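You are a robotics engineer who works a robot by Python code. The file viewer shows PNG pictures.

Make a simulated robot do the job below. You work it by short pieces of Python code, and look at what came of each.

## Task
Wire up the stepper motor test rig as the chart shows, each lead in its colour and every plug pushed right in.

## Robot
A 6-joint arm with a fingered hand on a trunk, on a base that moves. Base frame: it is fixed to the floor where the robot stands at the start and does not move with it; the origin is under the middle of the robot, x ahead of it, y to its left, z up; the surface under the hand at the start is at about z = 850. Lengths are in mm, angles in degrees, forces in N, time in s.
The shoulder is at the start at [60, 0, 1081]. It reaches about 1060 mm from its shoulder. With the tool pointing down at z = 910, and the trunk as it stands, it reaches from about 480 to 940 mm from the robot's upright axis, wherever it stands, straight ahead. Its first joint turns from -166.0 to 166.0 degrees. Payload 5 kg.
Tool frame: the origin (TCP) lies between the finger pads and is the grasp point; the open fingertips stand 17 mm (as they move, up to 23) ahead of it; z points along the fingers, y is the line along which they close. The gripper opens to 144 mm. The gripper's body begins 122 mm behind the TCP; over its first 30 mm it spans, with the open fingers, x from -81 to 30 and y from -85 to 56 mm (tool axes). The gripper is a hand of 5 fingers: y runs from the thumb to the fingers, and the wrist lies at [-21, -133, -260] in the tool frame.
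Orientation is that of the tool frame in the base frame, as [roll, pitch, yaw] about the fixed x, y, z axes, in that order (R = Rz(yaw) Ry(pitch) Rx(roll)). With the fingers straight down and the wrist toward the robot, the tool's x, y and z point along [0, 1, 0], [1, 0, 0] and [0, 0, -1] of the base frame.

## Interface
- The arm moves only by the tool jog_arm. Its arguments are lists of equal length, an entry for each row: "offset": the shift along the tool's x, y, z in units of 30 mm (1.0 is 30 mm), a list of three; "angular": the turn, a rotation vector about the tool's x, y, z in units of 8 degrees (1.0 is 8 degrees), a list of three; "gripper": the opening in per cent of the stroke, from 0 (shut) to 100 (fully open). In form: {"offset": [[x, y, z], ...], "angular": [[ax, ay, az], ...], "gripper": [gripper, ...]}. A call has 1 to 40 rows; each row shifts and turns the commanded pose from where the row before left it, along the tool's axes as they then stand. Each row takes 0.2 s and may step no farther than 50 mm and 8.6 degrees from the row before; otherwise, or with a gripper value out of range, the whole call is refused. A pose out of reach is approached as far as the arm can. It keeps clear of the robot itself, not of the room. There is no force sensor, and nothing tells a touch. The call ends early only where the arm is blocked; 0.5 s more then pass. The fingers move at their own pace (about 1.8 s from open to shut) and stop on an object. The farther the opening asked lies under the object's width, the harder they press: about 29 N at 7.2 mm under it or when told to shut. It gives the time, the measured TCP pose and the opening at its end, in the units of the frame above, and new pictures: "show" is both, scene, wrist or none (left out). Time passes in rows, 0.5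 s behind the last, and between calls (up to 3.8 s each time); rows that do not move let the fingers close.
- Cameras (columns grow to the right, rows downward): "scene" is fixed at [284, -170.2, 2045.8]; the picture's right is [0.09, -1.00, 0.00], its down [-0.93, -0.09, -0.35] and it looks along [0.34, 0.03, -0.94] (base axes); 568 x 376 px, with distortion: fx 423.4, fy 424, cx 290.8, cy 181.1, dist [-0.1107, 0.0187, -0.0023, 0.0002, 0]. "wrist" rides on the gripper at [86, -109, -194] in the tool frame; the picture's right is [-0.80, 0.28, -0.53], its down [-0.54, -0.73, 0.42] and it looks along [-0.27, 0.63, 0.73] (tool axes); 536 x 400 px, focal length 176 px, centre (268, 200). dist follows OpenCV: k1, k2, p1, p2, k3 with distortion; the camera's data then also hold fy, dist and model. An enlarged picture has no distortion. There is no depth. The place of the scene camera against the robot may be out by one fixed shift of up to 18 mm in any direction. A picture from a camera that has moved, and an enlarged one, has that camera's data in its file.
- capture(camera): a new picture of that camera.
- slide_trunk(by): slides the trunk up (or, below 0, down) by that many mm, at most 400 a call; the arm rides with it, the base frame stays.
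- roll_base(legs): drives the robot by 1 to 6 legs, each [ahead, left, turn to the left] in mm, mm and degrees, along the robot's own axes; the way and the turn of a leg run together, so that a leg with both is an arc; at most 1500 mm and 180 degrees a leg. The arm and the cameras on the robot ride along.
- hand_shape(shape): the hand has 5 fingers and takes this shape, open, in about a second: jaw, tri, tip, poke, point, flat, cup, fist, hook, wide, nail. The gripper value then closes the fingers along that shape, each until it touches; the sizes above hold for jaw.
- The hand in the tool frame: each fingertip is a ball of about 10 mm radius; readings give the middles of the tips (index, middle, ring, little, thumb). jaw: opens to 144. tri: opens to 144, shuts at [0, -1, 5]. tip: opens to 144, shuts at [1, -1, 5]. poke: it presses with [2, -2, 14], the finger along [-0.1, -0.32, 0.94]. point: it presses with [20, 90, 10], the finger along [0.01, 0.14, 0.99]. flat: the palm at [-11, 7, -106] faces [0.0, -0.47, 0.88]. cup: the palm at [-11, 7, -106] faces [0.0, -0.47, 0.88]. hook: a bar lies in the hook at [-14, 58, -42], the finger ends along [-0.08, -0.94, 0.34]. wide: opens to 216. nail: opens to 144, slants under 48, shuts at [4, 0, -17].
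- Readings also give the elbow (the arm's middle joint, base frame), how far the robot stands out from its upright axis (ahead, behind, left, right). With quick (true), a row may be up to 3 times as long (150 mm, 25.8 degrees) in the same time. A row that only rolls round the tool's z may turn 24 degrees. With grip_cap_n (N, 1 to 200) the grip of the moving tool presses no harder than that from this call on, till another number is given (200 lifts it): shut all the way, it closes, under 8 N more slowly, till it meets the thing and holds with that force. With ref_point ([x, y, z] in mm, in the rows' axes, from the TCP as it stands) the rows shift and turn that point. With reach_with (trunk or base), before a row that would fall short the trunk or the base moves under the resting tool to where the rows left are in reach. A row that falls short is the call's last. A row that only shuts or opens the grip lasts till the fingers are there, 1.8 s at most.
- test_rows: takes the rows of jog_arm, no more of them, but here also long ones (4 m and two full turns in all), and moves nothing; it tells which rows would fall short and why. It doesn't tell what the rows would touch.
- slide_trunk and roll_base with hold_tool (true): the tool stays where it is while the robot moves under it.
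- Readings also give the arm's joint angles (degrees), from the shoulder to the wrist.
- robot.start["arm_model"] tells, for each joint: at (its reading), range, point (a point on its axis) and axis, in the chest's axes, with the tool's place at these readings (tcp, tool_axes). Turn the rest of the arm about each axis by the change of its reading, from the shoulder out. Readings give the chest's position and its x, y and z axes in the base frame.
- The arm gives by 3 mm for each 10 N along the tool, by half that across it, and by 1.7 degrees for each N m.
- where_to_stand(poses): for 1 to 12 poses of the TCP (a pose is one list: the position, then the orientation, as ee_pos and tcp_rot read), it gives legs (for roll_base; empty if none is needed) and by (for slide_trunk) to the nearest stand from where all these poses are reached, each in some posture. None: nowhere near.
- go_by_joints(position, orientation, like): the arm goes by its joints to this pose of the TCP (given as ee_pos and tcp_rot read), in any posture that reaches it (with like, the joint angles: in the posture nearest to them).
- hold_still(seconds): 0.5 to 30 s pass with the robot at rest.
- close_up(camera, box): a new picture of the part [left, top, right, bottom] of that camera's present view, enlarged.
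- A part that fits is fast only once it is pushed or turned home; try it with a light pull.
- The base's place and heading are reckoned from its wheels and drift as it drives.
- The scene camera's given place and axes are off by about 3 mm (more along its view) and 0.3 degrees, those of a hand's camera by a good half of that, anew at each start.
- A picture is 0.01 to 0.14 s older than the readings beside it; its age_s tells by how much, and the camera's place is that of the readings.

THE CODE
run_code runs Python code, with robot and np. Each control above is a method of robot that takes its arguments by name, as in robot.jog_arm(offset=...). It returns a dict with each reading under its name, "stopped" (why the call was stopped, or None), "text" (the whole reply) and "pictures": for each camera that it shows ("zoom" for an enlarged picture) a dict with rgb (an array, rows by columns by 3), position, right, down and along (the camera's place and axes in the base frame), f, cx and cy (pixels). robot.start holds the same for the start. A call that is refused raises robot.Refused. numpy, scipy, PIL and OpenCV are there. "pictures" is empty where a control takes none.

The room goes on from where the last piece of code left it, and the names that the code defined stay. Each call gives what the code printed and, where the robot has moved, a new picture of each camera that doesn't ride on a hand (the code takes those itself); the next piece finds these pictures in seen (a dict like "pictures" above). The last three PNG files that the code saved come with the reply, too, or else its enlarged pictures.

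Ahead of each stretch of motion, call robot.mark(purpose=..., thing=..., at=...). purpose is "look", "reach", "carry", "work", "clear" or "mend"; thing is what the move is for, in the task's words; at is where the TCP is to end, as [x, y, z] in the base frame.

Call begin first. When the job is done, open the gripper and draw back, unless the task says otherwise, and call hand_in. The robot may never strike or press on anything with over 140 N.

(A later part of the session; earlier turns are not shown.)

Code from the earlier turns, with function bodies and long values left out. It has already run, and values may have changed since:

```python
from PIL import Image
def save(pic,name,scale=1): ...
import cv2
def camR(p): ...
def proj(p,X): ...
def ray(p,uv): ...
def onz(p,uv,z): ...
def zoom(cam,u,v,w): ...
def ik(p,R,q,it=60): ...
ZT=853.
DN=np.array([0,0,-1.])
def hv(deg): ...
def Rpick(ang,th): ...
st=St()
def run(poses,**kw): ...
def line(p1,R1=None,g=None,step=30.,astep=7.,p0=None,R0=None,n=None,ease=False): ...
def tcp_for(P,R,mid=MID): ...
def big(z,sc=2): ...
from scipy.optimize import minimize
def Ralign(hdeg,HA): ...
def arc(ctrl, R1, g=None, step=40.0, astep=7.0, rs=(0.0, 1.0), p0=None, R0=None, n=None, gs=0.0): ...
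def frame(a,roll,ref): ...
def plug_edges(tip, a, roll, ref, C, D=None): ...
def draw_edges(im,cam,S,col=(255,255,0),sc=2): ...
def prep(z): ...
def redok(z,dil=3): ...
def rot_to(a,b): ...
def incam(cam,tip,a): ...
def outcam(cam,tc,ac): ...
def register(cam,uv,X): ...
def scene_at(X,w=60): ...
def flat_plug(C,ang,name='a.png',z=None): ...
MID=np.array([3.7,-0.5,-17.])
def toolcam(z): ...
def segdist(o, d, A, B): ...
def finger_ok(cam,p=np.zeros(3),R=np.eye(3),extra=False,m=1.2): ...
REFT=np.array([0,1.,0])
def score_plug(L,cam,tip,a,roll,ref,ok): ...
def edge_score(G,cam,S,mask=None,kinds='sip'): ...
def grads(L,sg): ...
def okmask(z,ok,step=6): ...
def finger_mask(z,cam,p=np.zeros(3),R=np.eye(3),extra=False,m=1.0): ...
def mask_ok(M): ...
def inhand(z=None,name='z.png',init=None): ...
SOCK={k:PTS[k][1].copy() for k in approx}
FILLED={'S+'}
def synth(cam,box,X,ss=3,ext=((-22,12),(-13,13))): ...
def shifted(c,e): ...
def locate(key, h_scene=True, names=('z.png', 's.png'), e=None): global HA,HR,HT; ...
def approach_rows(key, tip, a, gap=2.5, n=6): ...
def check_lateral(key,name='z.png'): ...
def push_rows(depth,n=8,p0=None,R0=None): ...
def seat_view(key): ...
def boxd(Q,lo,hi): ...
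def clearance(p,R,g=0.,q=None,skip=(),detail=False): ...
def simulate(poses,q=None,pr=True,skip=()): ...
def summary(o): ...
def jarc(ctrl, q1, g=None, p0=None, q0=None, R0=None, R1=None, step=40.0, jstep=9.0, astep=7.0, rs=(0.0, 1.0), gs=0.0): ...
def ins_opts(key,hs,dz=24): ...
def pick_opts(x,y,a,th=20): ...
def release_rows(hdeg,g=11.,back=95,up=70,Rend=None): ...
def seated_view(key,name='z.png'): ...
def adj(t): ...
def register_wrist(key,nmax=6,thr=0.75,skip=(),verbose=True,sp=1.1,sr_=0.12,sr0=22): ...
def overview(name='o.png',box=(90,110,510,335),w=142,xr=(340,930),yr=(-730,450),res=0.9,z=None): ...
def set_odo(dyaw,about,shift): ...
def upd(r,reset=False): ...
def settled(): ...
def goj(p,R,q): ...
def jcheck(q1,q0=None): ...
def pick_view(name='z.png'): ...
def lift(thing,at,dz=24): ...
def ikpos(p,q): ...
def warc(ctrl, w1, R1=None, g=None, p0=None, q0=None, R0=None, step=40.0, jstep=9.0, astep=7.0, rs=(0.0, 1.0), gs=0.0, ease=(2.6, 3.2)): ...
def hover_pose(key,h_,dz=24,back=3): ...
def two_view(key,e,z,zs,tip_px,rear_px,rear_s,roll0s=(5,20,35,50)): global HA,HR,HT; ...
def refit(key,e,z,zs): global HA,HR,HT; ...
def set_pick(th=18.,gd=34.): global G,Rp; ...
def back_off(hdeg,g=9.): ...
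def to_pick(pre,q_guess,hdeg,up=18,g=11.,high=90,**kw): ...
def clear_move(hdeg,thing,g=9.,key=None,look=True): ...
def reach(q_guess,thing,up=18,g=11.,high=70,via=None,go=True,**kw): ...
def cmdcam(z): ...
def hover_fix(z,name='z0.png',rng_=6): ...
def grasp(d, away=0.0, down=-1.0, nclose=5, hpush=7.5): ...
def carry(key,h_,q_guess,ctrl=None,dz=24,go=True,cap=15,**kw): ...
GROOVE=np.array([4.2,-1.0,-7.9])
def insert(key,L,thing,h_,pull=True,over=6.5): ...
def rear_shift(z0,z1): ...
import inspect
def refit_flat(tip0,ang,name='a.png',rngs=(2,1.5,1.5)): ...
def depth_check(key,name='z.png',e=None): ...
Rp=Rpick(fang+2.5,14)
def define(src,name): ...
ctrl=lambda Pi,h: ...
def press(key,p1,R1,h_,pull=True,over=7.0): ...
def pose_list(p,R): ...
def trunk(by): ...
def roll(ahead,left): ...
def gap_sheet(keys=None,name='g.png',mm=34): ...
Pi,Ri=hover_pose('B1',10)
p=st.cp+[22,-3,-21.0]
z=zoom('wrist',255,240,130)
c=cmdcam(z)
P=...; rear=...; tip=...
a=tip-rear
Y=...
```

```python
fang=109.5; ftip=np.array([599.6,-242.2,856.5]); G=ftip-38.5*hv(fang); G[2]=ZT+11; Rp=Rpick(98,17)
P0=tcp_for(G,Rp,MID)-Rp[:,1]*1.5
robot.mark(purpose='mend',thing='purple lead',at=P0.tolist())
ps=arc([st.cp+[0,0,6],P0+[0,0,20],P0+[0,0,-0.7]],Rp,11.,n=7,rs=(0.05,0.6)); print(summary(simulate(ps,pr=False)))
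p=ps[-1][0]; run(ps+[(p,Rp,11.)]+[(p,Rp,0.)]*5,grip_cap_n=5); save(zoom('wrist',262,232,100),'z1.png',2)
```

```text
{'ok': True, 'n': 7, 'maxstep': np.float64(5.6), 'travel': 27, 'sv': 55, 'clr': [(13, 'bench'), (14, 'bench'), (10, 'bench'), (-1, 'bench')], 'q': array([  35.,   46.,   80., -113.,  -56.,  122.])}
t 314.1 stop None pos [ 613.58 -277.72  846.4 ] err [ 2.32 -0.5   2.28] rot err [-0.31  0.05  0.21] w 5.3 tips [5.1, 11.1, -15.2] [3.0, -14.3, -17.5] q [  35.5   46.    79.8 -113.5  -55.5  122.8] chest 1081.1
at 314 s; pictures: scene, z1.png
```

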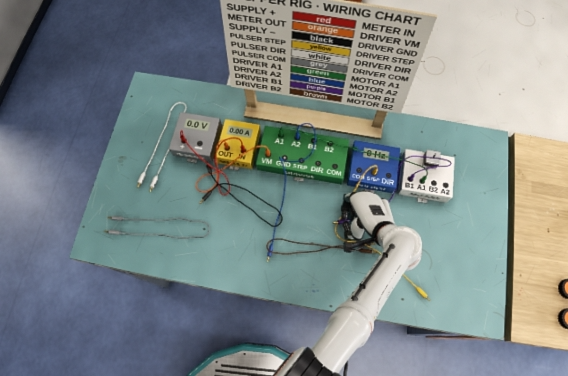

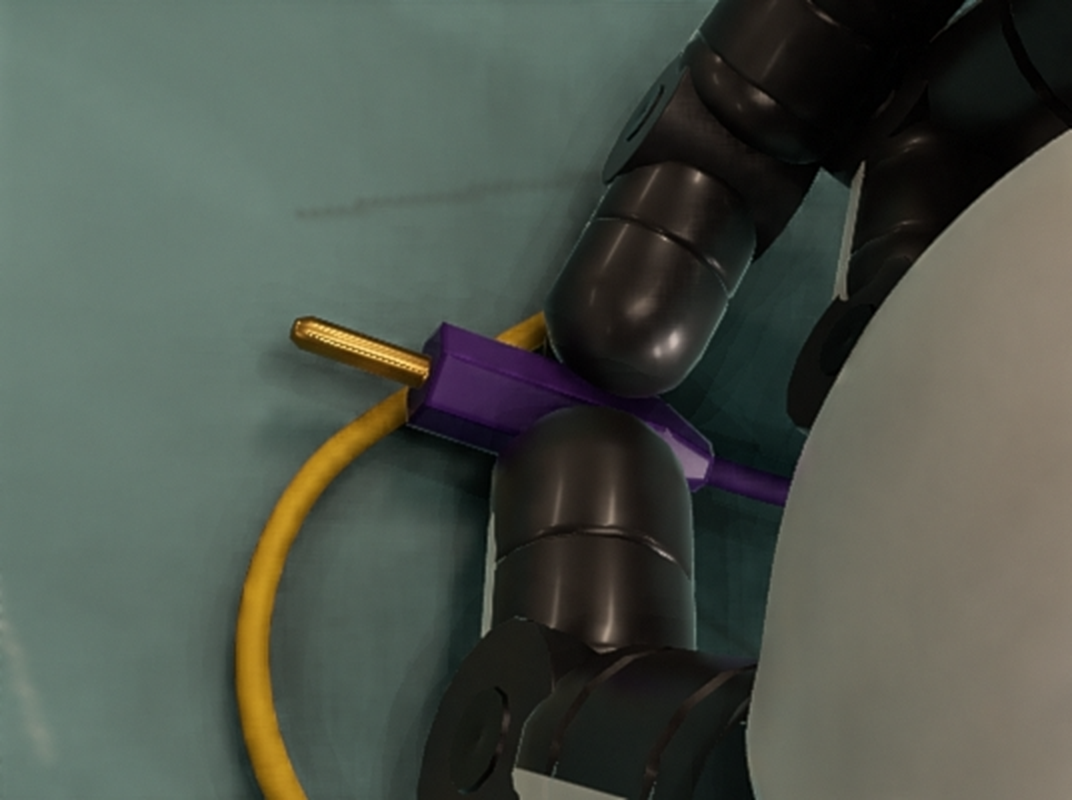

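```python
Pi,Ri=hover_pose('B1',10); robot.mark(purpose='carry',thing='purple lead',at=Pi.tolist()); run(line(st.cp+[0,0,24],n=3),grip_cap_n=8); HT,HA,HR=inhand(); save(zoom('wrist',262,232,100),'z1.png',2)
```

```text
t 315.1 stop None pos [ 612.38 -278.02  869.9 ] err [ 1.12 -0.81  1.78] rot err [-0.4  -0.06  0.18] w 2.4 tips [5.2, 10.6, -15.7] [3.0, -14.3, -17.5] q [  35.4   43.9   79.7 -114.5  -57.   125.6] chest 1081.1
in hand: score 2238 tip [38.8  -0.44 -0.11] a [0.965, 0.013, 0.261] theta 15.1 roll 27.9 grip at 35.4
at 315 s; pictures: scene, z.png, z1.png
```

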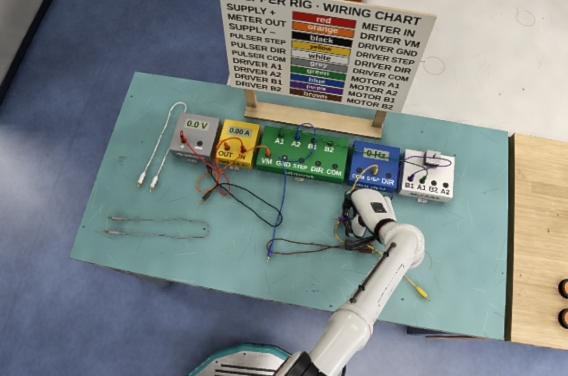

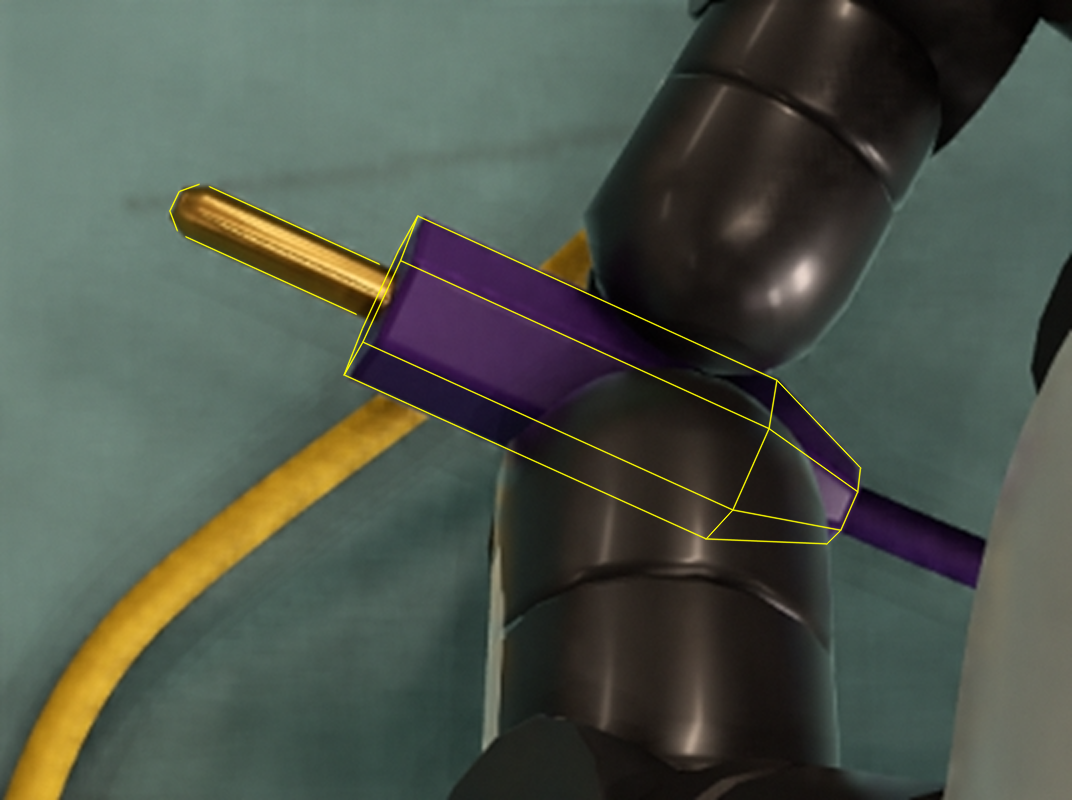

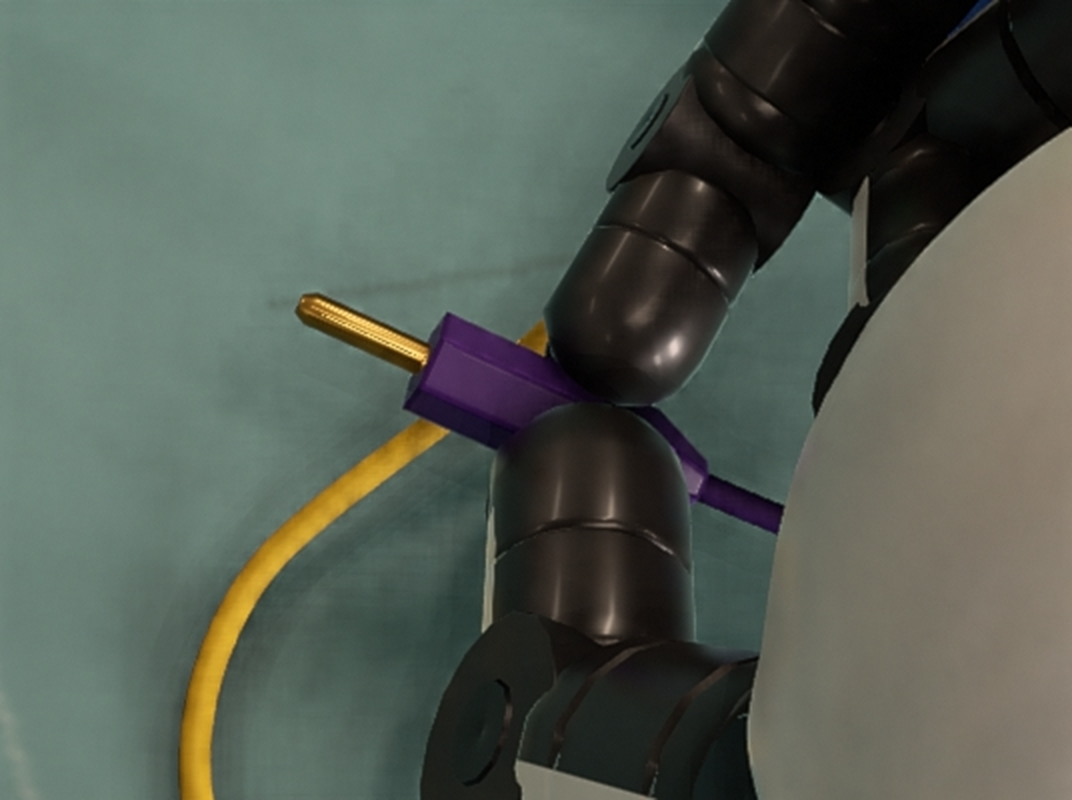

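```python
def carry(key,h_,q_guess,ctrl=None,dz=24,go=True,cap=15,off=(0,0,0),minc=6,**kw):
    Pi,Ri=hover_pose(key,h_,dz=dz); h=hv(h_); print('seated:',clearance(Pi+h*3+[0,0,-dz-17],Ri,9,detail=True),np.round(ik(Pi+[0,0,-dz-17]-st.ch,Ri,q_guess)[0]))
    Pi=Pi+np.array(off,float); qi,ok=ik(Pi-st.ch,Ri,q_guess)
    c=ctrl(Pi,h) if ctrl else [st.cp+[20,0,90],Pi-h*110+[0,0,45]]
    kw.setdefault('rs',(0.03,0.92))
    ps=warc(c+[Pi],qi,R1=Ri,**kw); o=simulate(ps,pr=False); print(summary(o)); st.ps=ps
    if go and ok and all(x[1] for x in o) and min(x[4][0] for x in o)>minc and min(x[3] for x in o)>12:
        run(ps,grip_cap_n=cap); save(robot.capture(camera='wrist')['pictures']['wrist'],'w.png',2); return True
    print('NOT RUN'); return False
if carry('B1',8,[25,64,53,-70,-80,8],ctrl=lambda Pi,h:[[620,-280,1120],[760,-310,1220],[850,-260,1080],Pi+[0,-10,50]],off=(-9,-30,0),rs=(0.03,0.85)):
    LW,LB=locate('B1'); overview('s.png',xr=(620,950),yr=(-640,20),res=0.55)
```

```text
seated: {'bench': (np.float64(22.0), 24), 'boxes': (np.float64(9.8), 6), 'A2': (np.float64(11.2), 7)} [ 25.  67.  53. -70. -80.   4.]
{'ok': True, 'n': 24, 'maxstep': np.float64(7.3), 'travel': 122, 'sv': 53, 'clr': [(37, 'bench'), (89, 'boxes'), (122, 'boxes'), (146, 'boxes'), (164, 'PSTEP'), (171, 'PSTEP'), (175, 'PSTEP'), (176, 'PSTEP'), (169, 'PSTEP'), (140, 'chart'), (101, 'PSTEP'), (57, 'A2')], 'q': array([ 28.,  65.,  51., -71., -83.,  10.])}
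t 320.4 stop None pos [ 838.33 -198.21  963.9 ] err [ 1.97 -2.6   1.45] rot err [-0.18  0.05 -0.09] w 1.4 tips [4.8, 11.1, -15.0] [3.4, -12.5, -17.1] q [ 28.2  64.8  50.2 -71.5 -83.   10.4] chest 1081.1
register [('B1', 0.92), ('B2', 0.84), ('STEP', 0.82), ('DIR', 0.94), ('GND', 0.61), ('COM', 0.93)] e [ 0.41 -0.72  0.96 -0.08  0.05  0.02] sd [0.35 0.31 0.31] max res 0.13
in hand: score 2266 tip [37.9   0.48  1.18] a [0.96, 0.024, 0.28] theta 16.3 roll 32.9 grip at 34.9
wrist only: tip-socket [ -8.04 -31.99  27.69] axis [0.01, 0.011, -1.0]
scene: depth shift -3.0 score 0 median 0
both: tip-socket [ -8.6  -32.4   27.11] axis [0.043, 0.035, -0.998] tool [38.63  0.17  0.75]
true tool - commanded [ 2.65 -2.65  3.17] [-0.06  0.1   0.08]
at 320 s; pictures: scene, w.png, z.png, s.png
```

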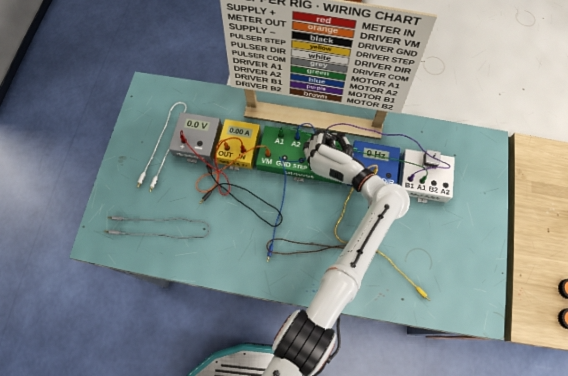

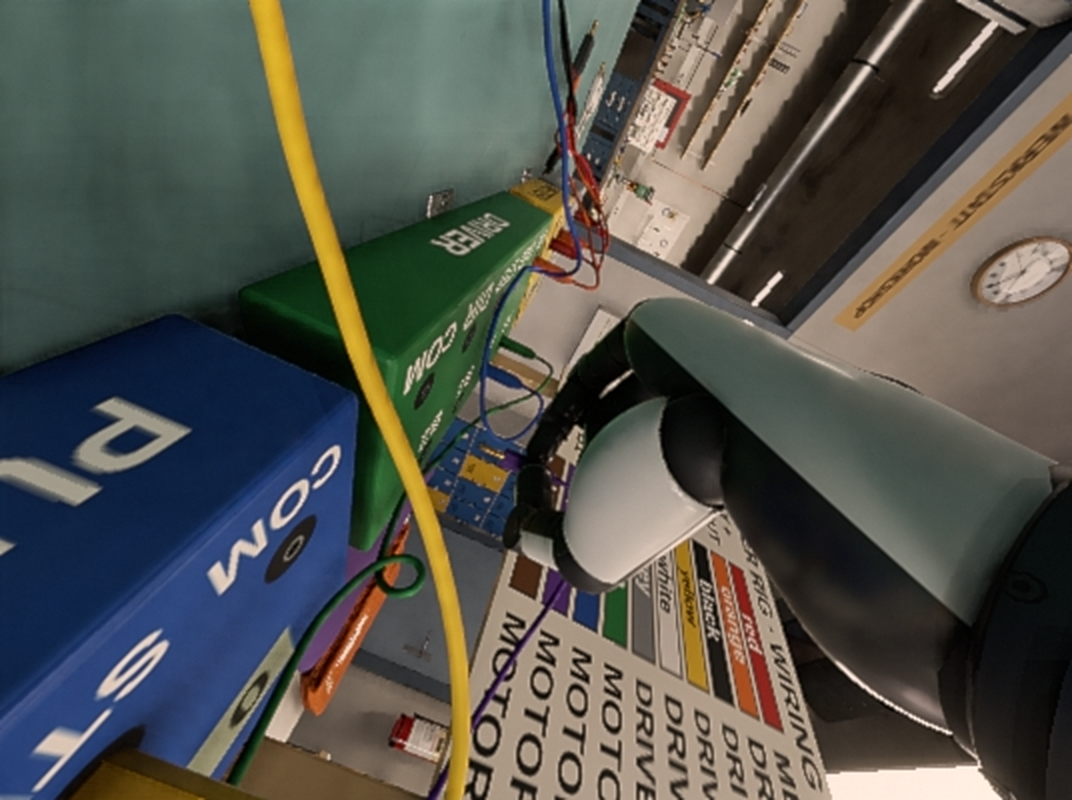

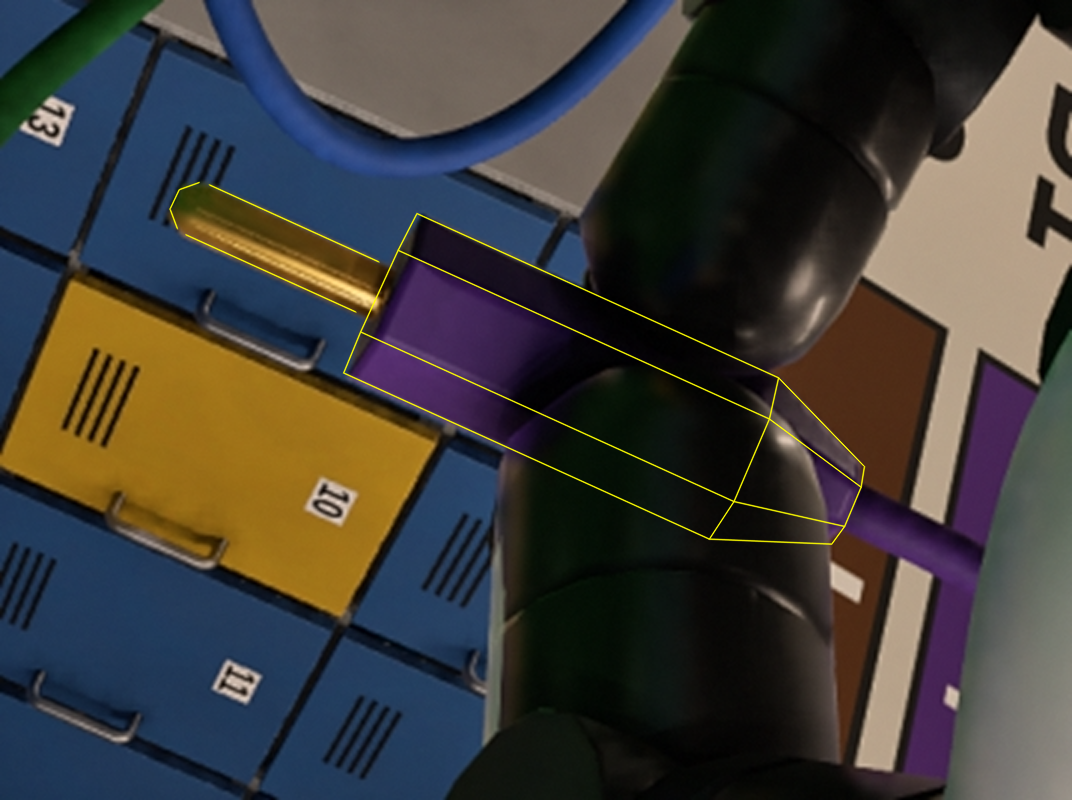

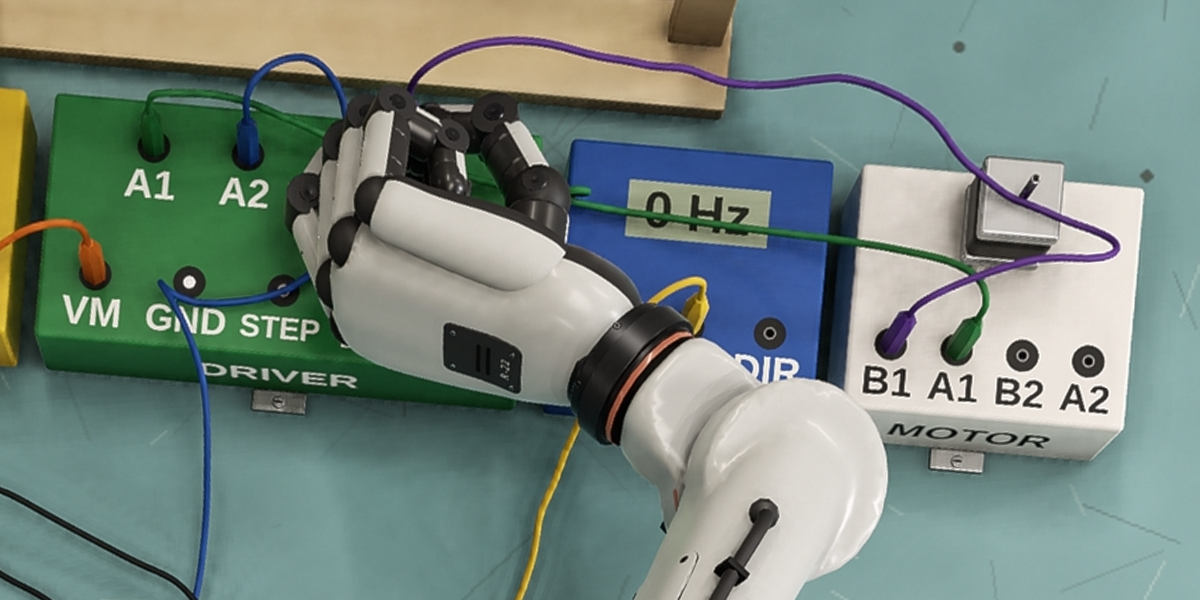

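```python
print(GROOVE)
NG=np.array([4.7,-0.6,-9.55]); NA=np.array([0.965,0.008,0.262]); NA/=np.linalg.norm(NA)
CAMT=toolcam(zoom('wrist',260,234,60))['position']
def shrink(L,w=0.6):
    # the wrist view fixes depth poorly: draw it toward the usual seat in the pinch
    t=st.Rw.T@(L[0]-st.pw); a=st.Rw.T@L[1]; out=[]
    for X in (t,t-a*35):
        r=X-CAMT; r/=np.linalg.norm(r); m=r-NA*(r@NA); v=NG-X; v=v-NA*(v@NA); k=(v@m)/(m@m); out.append(X+w*k*r); print('depth off nominal',round(-k,2),end='; ')
    a2=out[0]-out[1]; a2/=np.linalg.norm(a2); print(); return st.pw+st.Rw@out[0],st.Rw@a2
def deflect(z1,depth=6.):
    # sideways give of the pin, seen by the wrist camera, as a vector in the tool frame
    ct=toolcam(z1); G1=grads(prep(z1),0.8); M=finger_mask(z1,ct); n=np.cross(HA,ray(ct,proj(ct,HT))); n/=np.linalg.norm(n)
    pts=proj(ct,np.array([HT+HA*12+n*12,HT+HA*12-n*12,HT-HA*(depth+2)-n*12,HT-HA*(depth+2)+n*12])); M=M.copy(); cv2.fillConvexPoly(M,pts.astype(np.int32),0)
    def f(x):
        t=HT+n*x[0]-HA*x[2]; a=t-(HT-HA*(52+x[2])+n*x[1]); a/=np.linalg.norm(a); return -edge_score(G1,ct,plug_edges(t,a,HR,REFT,ct['position']),M,'sp')
    g=[(i,j,k) for i in np.arange(-3,3.1,.5) for j in np.arange(-1.5,1.6,.5) for k in (0,.7,1.4)]; x=np.array(g[int(np.argmin([f(x) for x in g]))])
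    x=minimize(f,x,method='Nelder-Mead',options=dict(initial_simplex=x+np.vstack([np.zeros(3),np.eye(3)*.25]),xatol=.03)).x
    t=HT+n*x[0]-HA*x[2]; a=t-(HT-HA*(52+x[2])+n*x[1]); a/=np.linalg.norm(a)
    im=big(z1); draw_edges(im,ct,plug_edges(t,a,HR,REFT,ct['position'])); Image.fromarray(im).save('z1.png')
    return x,n
def enter(key,L,thing,via=None):
    z0=zoom('wrist',260,234,60); x0,_=deflect(z0,depth=-3); z_=st.cp[2]; ps=approach_rows(key,*L,n=6); p1,R1,_=ps[-1]
    if via is not None: ps=arc([p1+np.array(v,float) for v in via]+[p1],R1,n=9,rs=(0,0.6))
    robot.mark(purpose='work',thing=thing,at=(p1+[0,0,-19]).tolist())
    ps=ps+[(p1+[0,0,-d],R1,0.) for d in (2,4.5,7,9)]
    o=simulate(ps,pr=False); assert all(x[1] for x in o),summary(o)
    r=run(ps); zr=st.p[2]; settled(); ez=(zr+st.p[2])/2+st.e[2]-st.cp[2]-(st.pw[2]-z_)
    z1=zoom('wrist',260,234,60); da,dn_=rear_shift(z0,z1); got=9-2.5-ez-da; x,n=deflect(z1); x=x-x0
    v=R1@n*x[0]; v[2]=0; st.p1,st.R1,st.fix=p1,R1,v
    print('hand lag',round(ez,1),'plug shift',da,'-> pin in by',round(got,1),'| give tip,rear,axial',x,'fix',v)
    return got>2.8 and not r['stopped']
def press(key,h_,fix=None,over=7.5,cap=200):
    h=hv(h_); p1=st.p1+(st.fix if fix is None else fix); R1=st.R1; D=2.5+16+over; d0=p1[2]-st.cp[2]
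    ps=[(p1+[0,0,-(d0+(D-d0)*t)]+(st.lean-h*0.5)*min(1,t*1.3),R1,0.) for t in (.08,.3,.55,.78,.94,1,1)]
    r=run(ps,grip_cap_n=cap); depth_check(key,'z2.png',st.e)
def tug(key,h_,up=9.):
    run(line(st.cp+[0,0,up]+hv(h_)*0.4,n=4),grip_cap_n=4); depth_check(key,'z.png',st.e)
LS=shrink(LW); print(LS[0]-SOCK['B1'])
ok=enter('B1',LS,'purple lead',via=[(-9,-33,4),(-6,-24,2.5),(-1,-6,3)]); print(ok)
```

```text
[ 4.2 -1.  -7.9]
depth off nominal 1.84; depth off nominal 1.01; 
[ -8.92 -32.65  27.73]
t 323.3 stop None pos [ 846.12 -163.78  929.1 ] err [ 0.88 -0.92  0.87] rot err [-0.12  0.11  0.02] w 1.3 tips [4.8, 11.1, -15.0] [3.4, -12.5, -17.1] q [ 25.5  66.2  52.9 -70.  -79.6   4.9] chest 1081.1
settled [ 846.3  -164.12  927.88] err [ 1.06 -1.25 -0.35] rot err [-0.05  0.14  0.12]
hand lag -1.9 plug shift -1.75 -> pin in by 10.2 | give tip,rear,axial [ 1.3  -0.6   0.82] fix [ 0.77 -1.05  0.  ]
True
at 323 s; pictures: scene, z1.png
```

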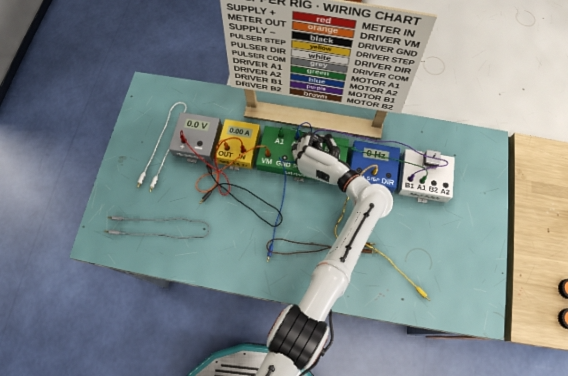

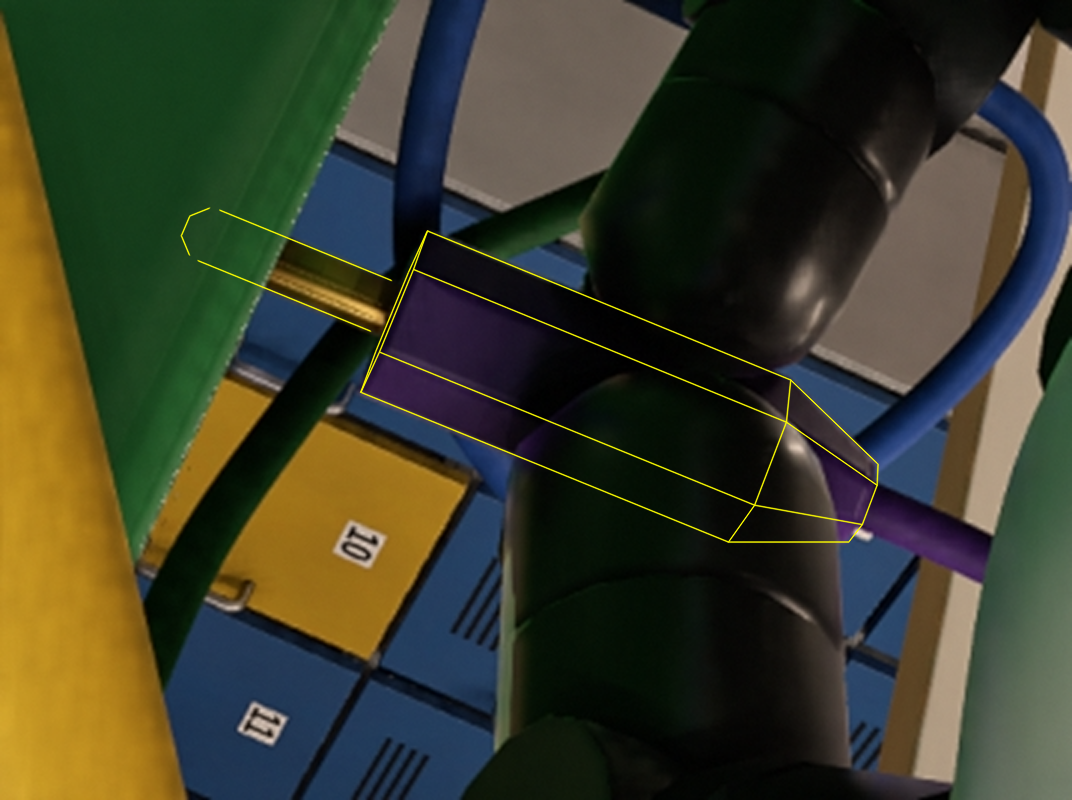

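```python
press('B1',8)
```

```text
t 324.8 stop None pos [ 846.83 -164.38  918.3 ] err [ 1.31 -0.4   7.07] rot err [-0.08 -0.08  0.02] w 0.0 tips [4.8, 11.1, -15.0] [0.7, -12.9, -17.8] q [ 25.5  67.7  51.9 -69.6 -79.6   4.2] chest 1081.7
camera height corrected by 0.15
camera [ 657.42 -300.07  890.5 ] px/mm at plug 14.2
at 325 s; pictures: scene, z2.png
```

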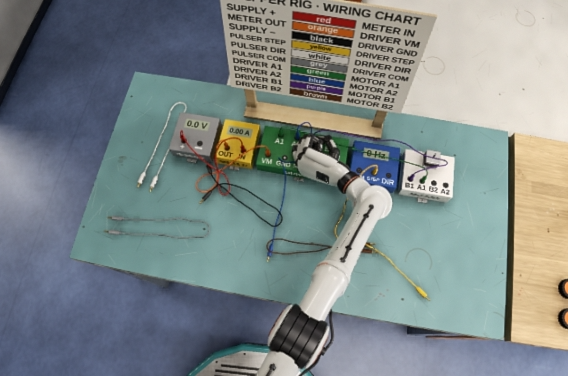

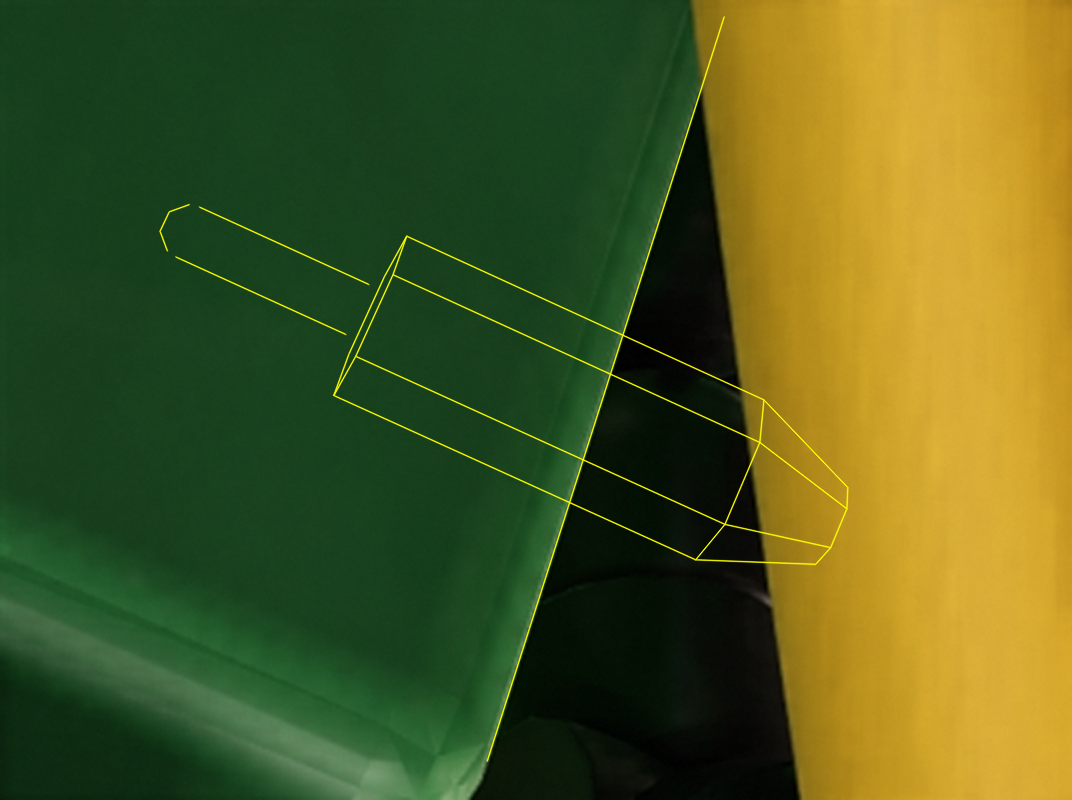

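```python
tug('B1',8,up=9.5)
```

```text
t 326.1 stop None pos [ 847.93 -164.68  920.  ] err [ 2.01 -0.75 -0.73] rot err [-0.17  0.1  -0.07] w 0.5 tips [4.6, 9.8, -15.0] [2.5, -14.3, -16.6] q [ 25.5  67.3  52.1 -69.8 -79.6   4.5] chest 1080.8
camera height corrected by 0.9
camera [ 658.52 -300.67  892.64] px/mm at plug 14.3
at 326 s; pictures: scene, z.png
```

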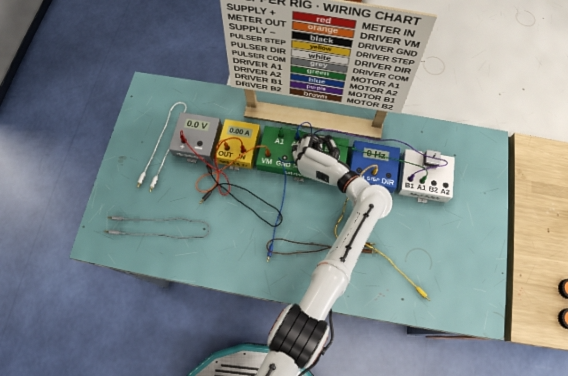

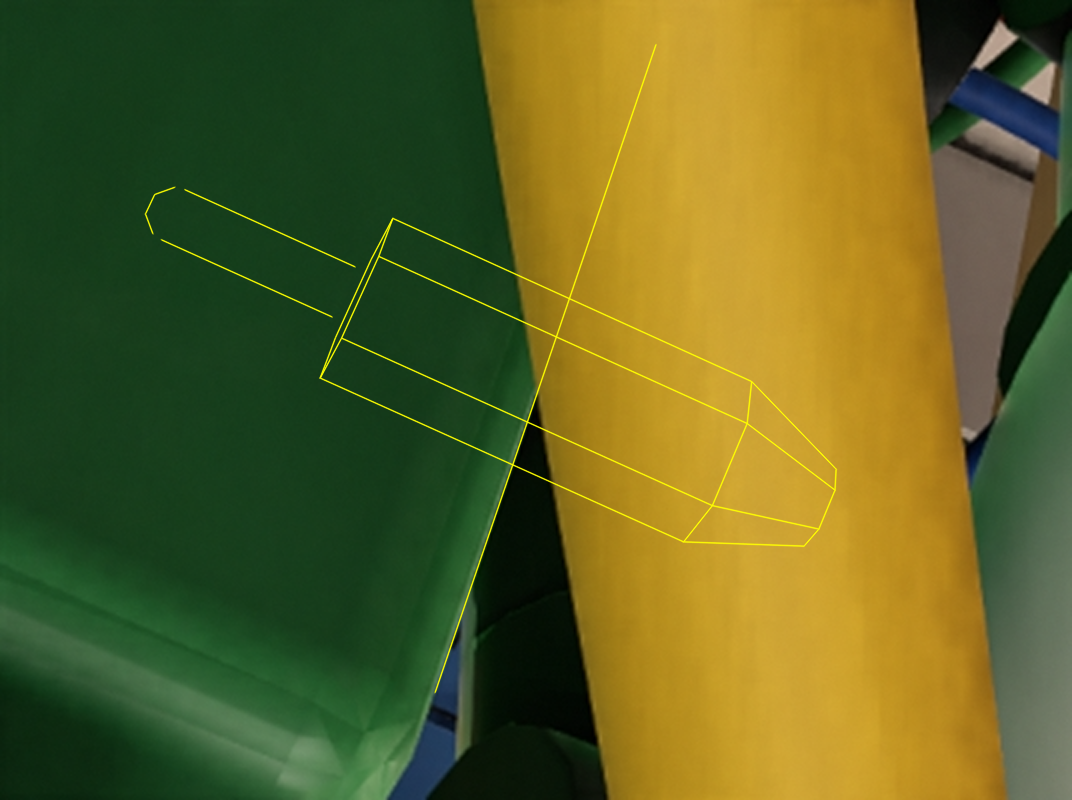

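```python
def let_go(key,thing,h_,g=8.,zc=904.3):
    w=robot.capture(camera='wrist')['pictures']['wrist']; up=zc-adj(w)['position'][2]-1.0
    p=st.cp.copy(); robot.mark(purpose='clear',thing=thing,at=(p-hv(h_)*60+[0,0,up+26]).tolist()); FILLED.add(key)
    run([(p+[0,0,-0.5],st.cR,g),(p+[0,0,up*.2],st.cR,g),(p+[0,0,up*.7],st.cR,g),(p+[0,0,up],st.cR,g)]); gap_sheet()
def back_out(h_,g=8.):
    h=hv(h_); p0=st.cp.copy(); ps=[(p0-h*a+[0,0,b],st.cR,g) for a,b in ((6,0.5),(19,3),(37,11),(52,21),(60,28))]
    o=simulate(ps,pr=False); assert all(x[1] for x in o); run(ps)
let_go('B1','purple lead',8)
```

```text
t 327.7 stop None pos [ 848.03 -164.48  933.8 ] err [ 2.11 -0.55  0.55] rot err [-0.12  0.01 -0.08] w 12.4 tips [4.4, 17.0, -15.5] [3.3, -17.0, -17.8] q [ 25.5  66.   52.5 -70.1 -79.7   5.5] chest 1080.9
camera z 907.3816951527429
at 328 s; pictures: scene, g.png
```

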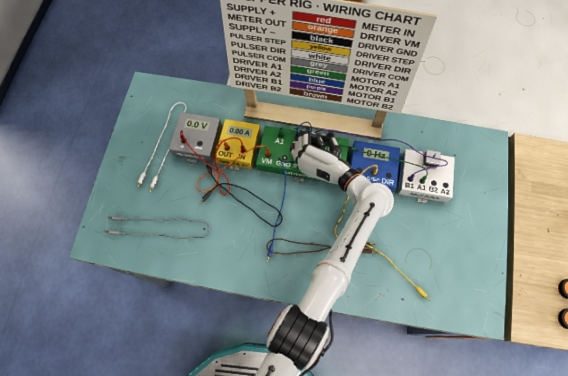

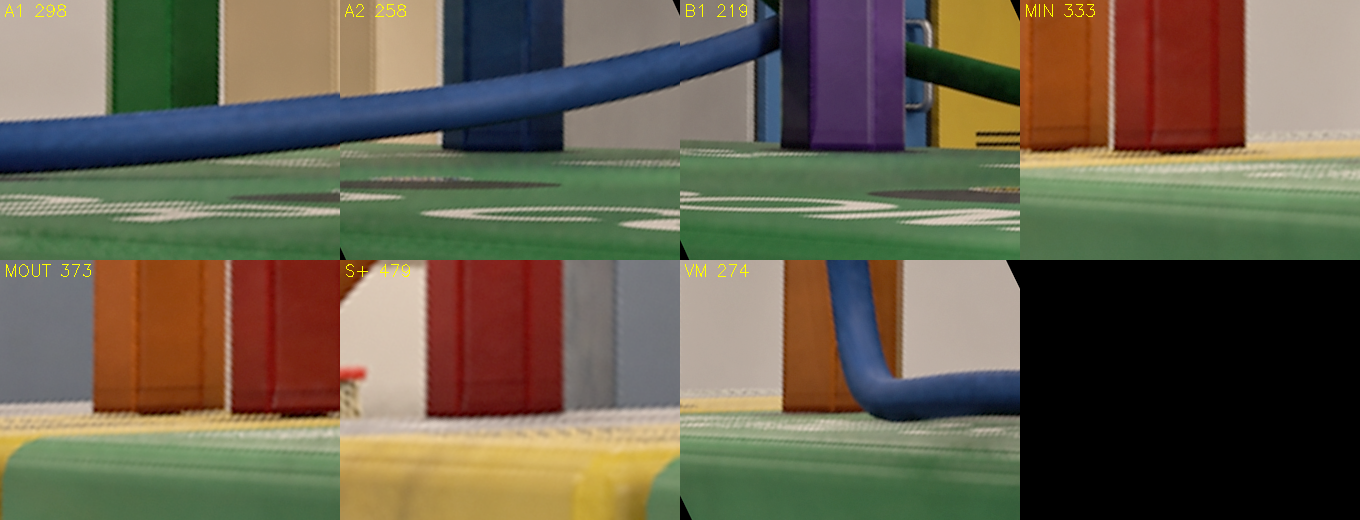

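```python
w=robot.capture(camera='wrist')['pictures']['wrist']; c0=adj(w)
z=zoom('wrist',*proj(c0,(SOCK['MIN']+SOCK['MOUT'])/2+[0,0,3]),26); print(z['rgb'].shape,z['f']); c=adj(z)
X=(SOCK['MIN']+SOCK['MOUT'])/2; o=proj(c,X); up=proj(c,X+[0,0,1])-o; s=np.linalg.norm(up); up/=s; rt=np.array([-up[1],up[0]]); k_=s/30
M=np.c_[rt*k_,-up*k_,o-rt*k_*600+up*k_*300]; t=cv2.warpAffine(z['rgb'],M,(1200,500),flags=cv2.INTER_CUBIC|cv2.WARP_INVERSE_MAP); Image.fromarray(np.clip(255*(t/255.)**0.7,0,255).astype(np.uint8)).save('g.png'); print(s)
```

```text
(400, 536, 3) 2810.7
7.986049105283029
at 328 s; pictures: g.png
```

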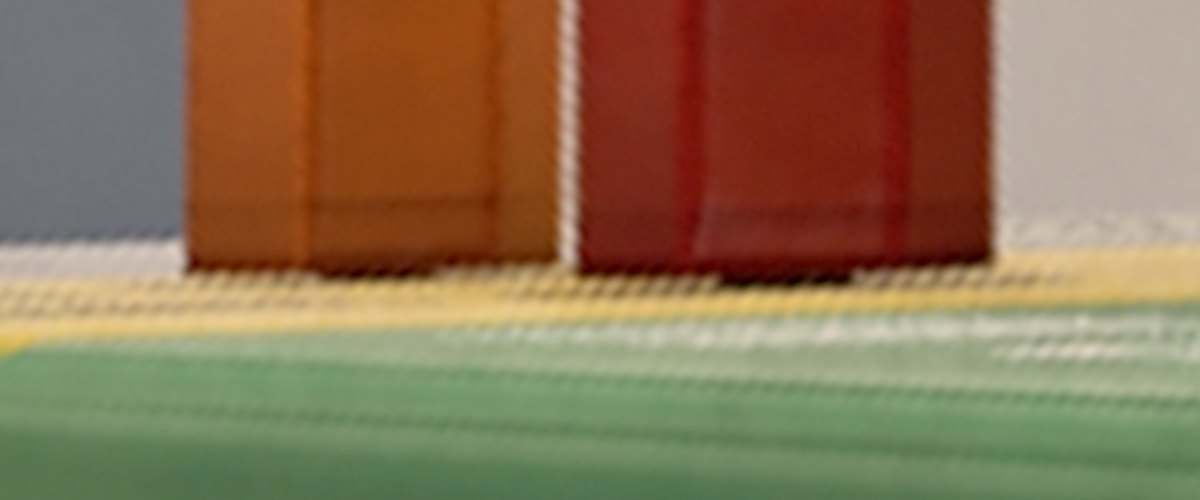

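```python
back_out(8); overview(); overview('o2.png',box=(165,125,300,240),w=60,xr=(560,860),yr=(-130,260),res=0.32);
w=robot.capture(camera='wrist')['pictures']['wrist']; z=zoom('wrist',*proj(adj(w),SOCK['MIN']+[-25,20,25]),110); save(z,'z.png',2); zW=z
```

```text
t 329.0 stop None pos [ 784.95 -171.48  961.7 ] err [-1.55  0.8   0.45] rot err [-0.1  -0.09  0.02] w 12.4 tips [4.4, 17.0, -15.5] [3.3, -17.0, -17.8] q [ 28.3  53.5  71.7 -67.9 -82.2  -1. ] chest 1080.9
at 329 s; pictures: scene, o.png, o2.png, z.png
```

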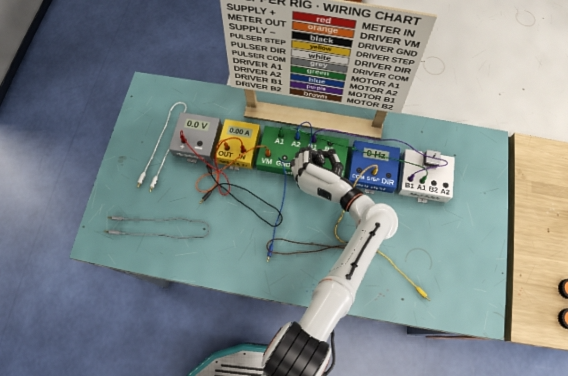

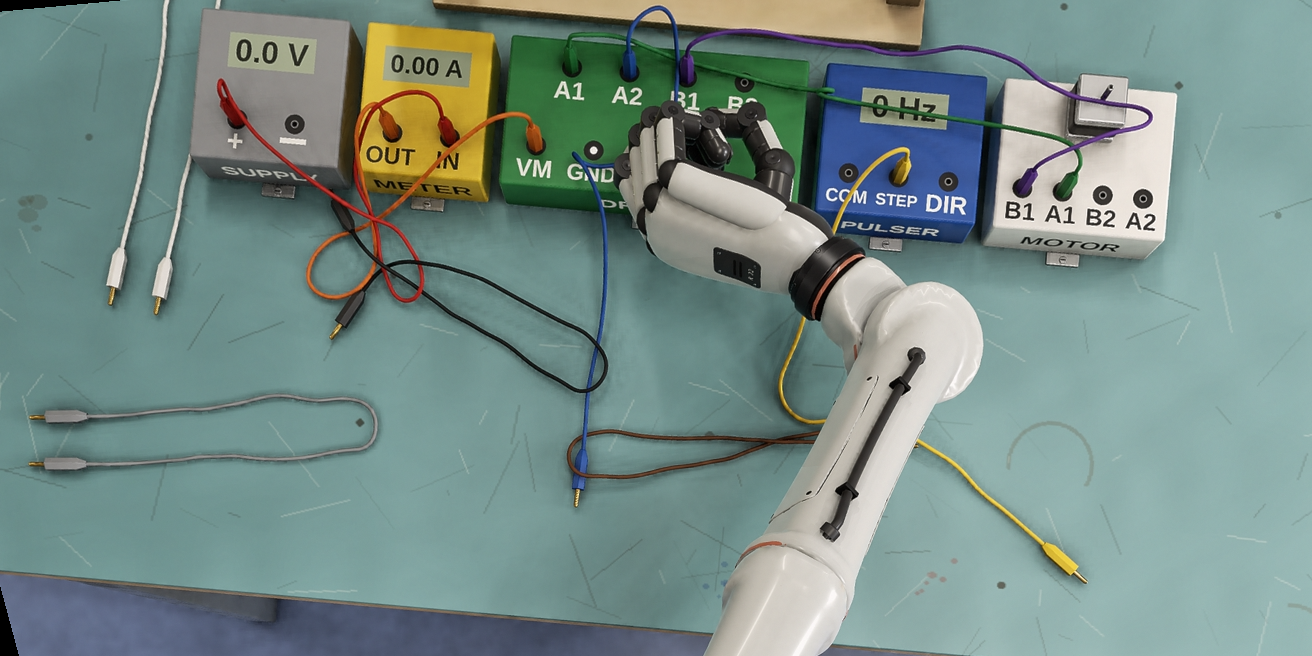

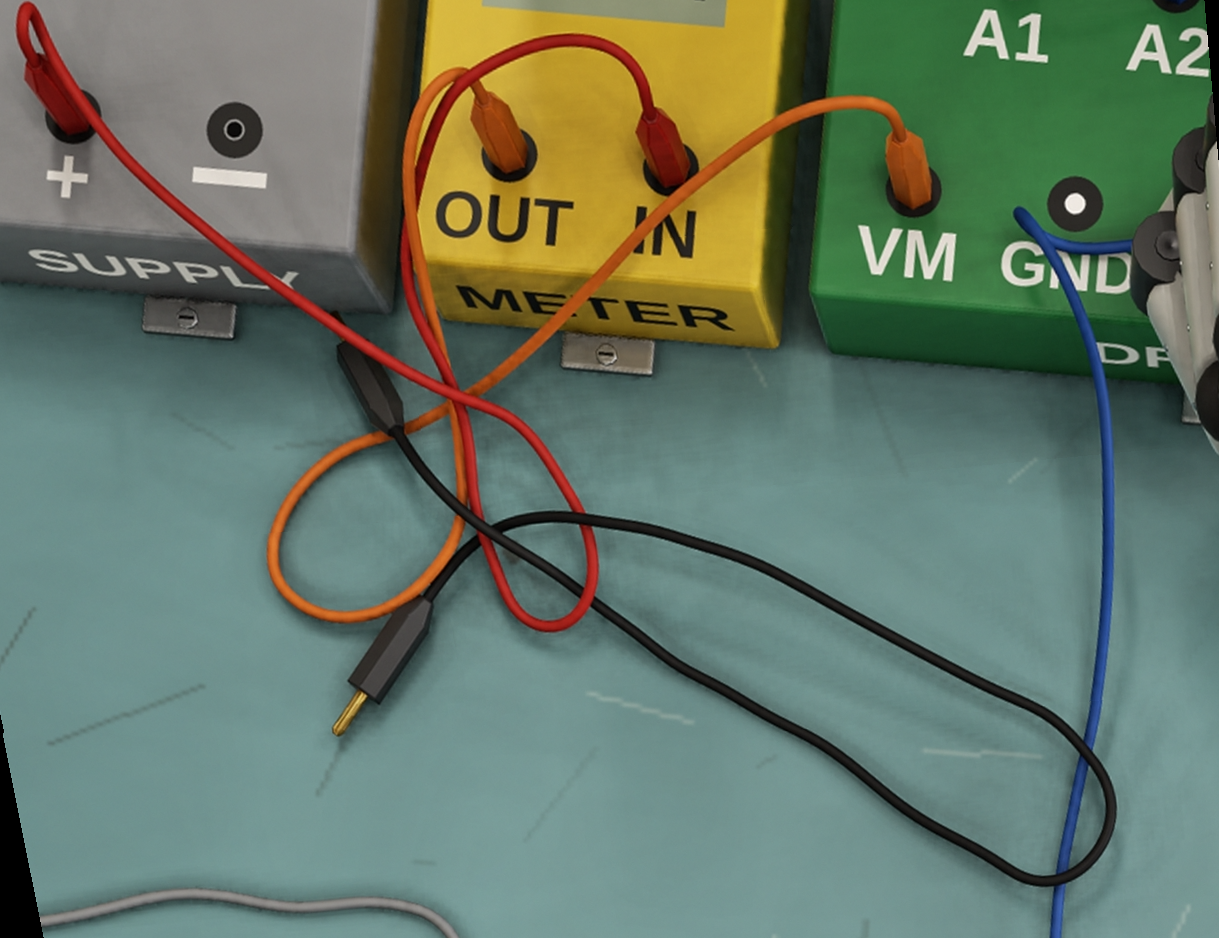

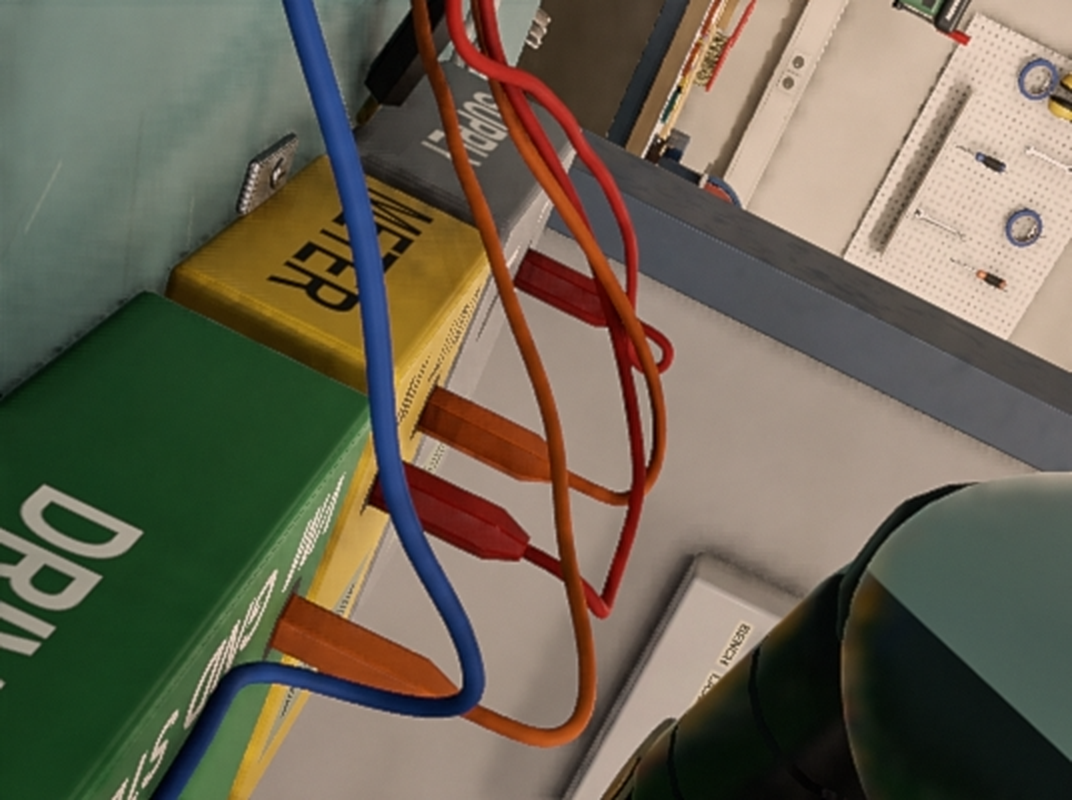

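```python
def taper_pose(key,h_,zg=30.5):
    R=Ralign(h_,NA); return SOCK[key]+[0,0,zg]-R@NG,R
Pm,Rm=taper_pose('MIN',15); print(Pm,clearance(Pm+[0,0,-4],Rm,9,skip=('MIN',),detail=True))
for h_ in (-30,-20,-10,0): 
    P_,R_=taper_pose('MOUT',h_); print(h_,clearance(P_+[0,0,-4],R_,9,skip=('MOUT',),detail=True))
Ph=Pm+[0,0,36]-hv(15)*4; q1,ok=ik(Ph-st.ch,Rm,st.q)
ps=warc([st.cp+[-30,20,60],Ph+[-25,-20,60],Ph],q1,R1=Rm,g=10.); o=simulate(ps,pr=False,skip=('MIN',)); s=summary(o); print(s)
if s['ok'] and min(x[4][0] for x in o)>15:
    robot.mark(purpose='reach',thing='red lead',at=Pm.tolist()); run(ps)
    st.e,n=register_wrist('MIN'); z=zoom('wrist',255,228,100); c=shifted(adj(z),st.e); ct=toolcam(z); Rw=camR(c).T@camR(ct); pw=c['position']-Rw@ct['position']; print('true-commanded',pw-st.cp)
    im=big(z); draw_edges(im,c,plug_edges(SOCK['MIN']+[0,0,-16],DN,30,Rm@REFT,c['position'])); Image.fromarray(im).save('z.png'); save(scene_at(SOCK['MIN']+[0,10,40],70),'s.png',2)
```

```text
[795.85  40.64 933.63] {'boxes': (np.float64(18.0), 6), 'VM': (np.float64(9.3), 2), 'MOUT': (np.float64(16.4), 7)}
-30 {'boxes': (np.float64(18.0), 6), 'MIN': (np.float64(13.7), 1)}
-20 {'boxes': (np.float64(18.0), 6), 'MIN': (np.float64(6.3), 1)}
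-10 {'boxes': (np.float64(18.0), 6), 'MIN': (np.float64(-1.0), 1)}
0 {'boxes': (np.float64(18.0), 6), 'MIN': (np.float64(-7.5), 1)}
{'ok': True, 'n': 10, 'maxstep': np.float64(3.7), 'travel': 24, 'sv': 71, 'clr': [(59, 'boxes'), (77, 'VM'), (67, 'VM'), (57, 'VM'), (36, 'VM')], 'q': array([ 12.,  48.,  82., -63., -74.,  -9.])}
t 332.1 stop None pos [792.79  36.85 968.5 ] err [ 0.8  -2.75 -1.13] rot err [-0.08 -0.23 -0.04] w 14.2 tips [4.0, 18.4, -14.6] [3.2, -18.7, -17.3] q [ 12.4  47.9  81.4 -62.9 -74.2  -8.9] chest 1079.8
register [('GND', 0.39), ('S-', 0.96)] e [ 1.02 -0.37  1.1  -0.05  0.04  0.07] sd [1.02 1.12 0.75] max res 0.01
true-commanded [ 2.13 -4.07 -0.16]
at 332 s; pictures: scene, z.png, s.png
```

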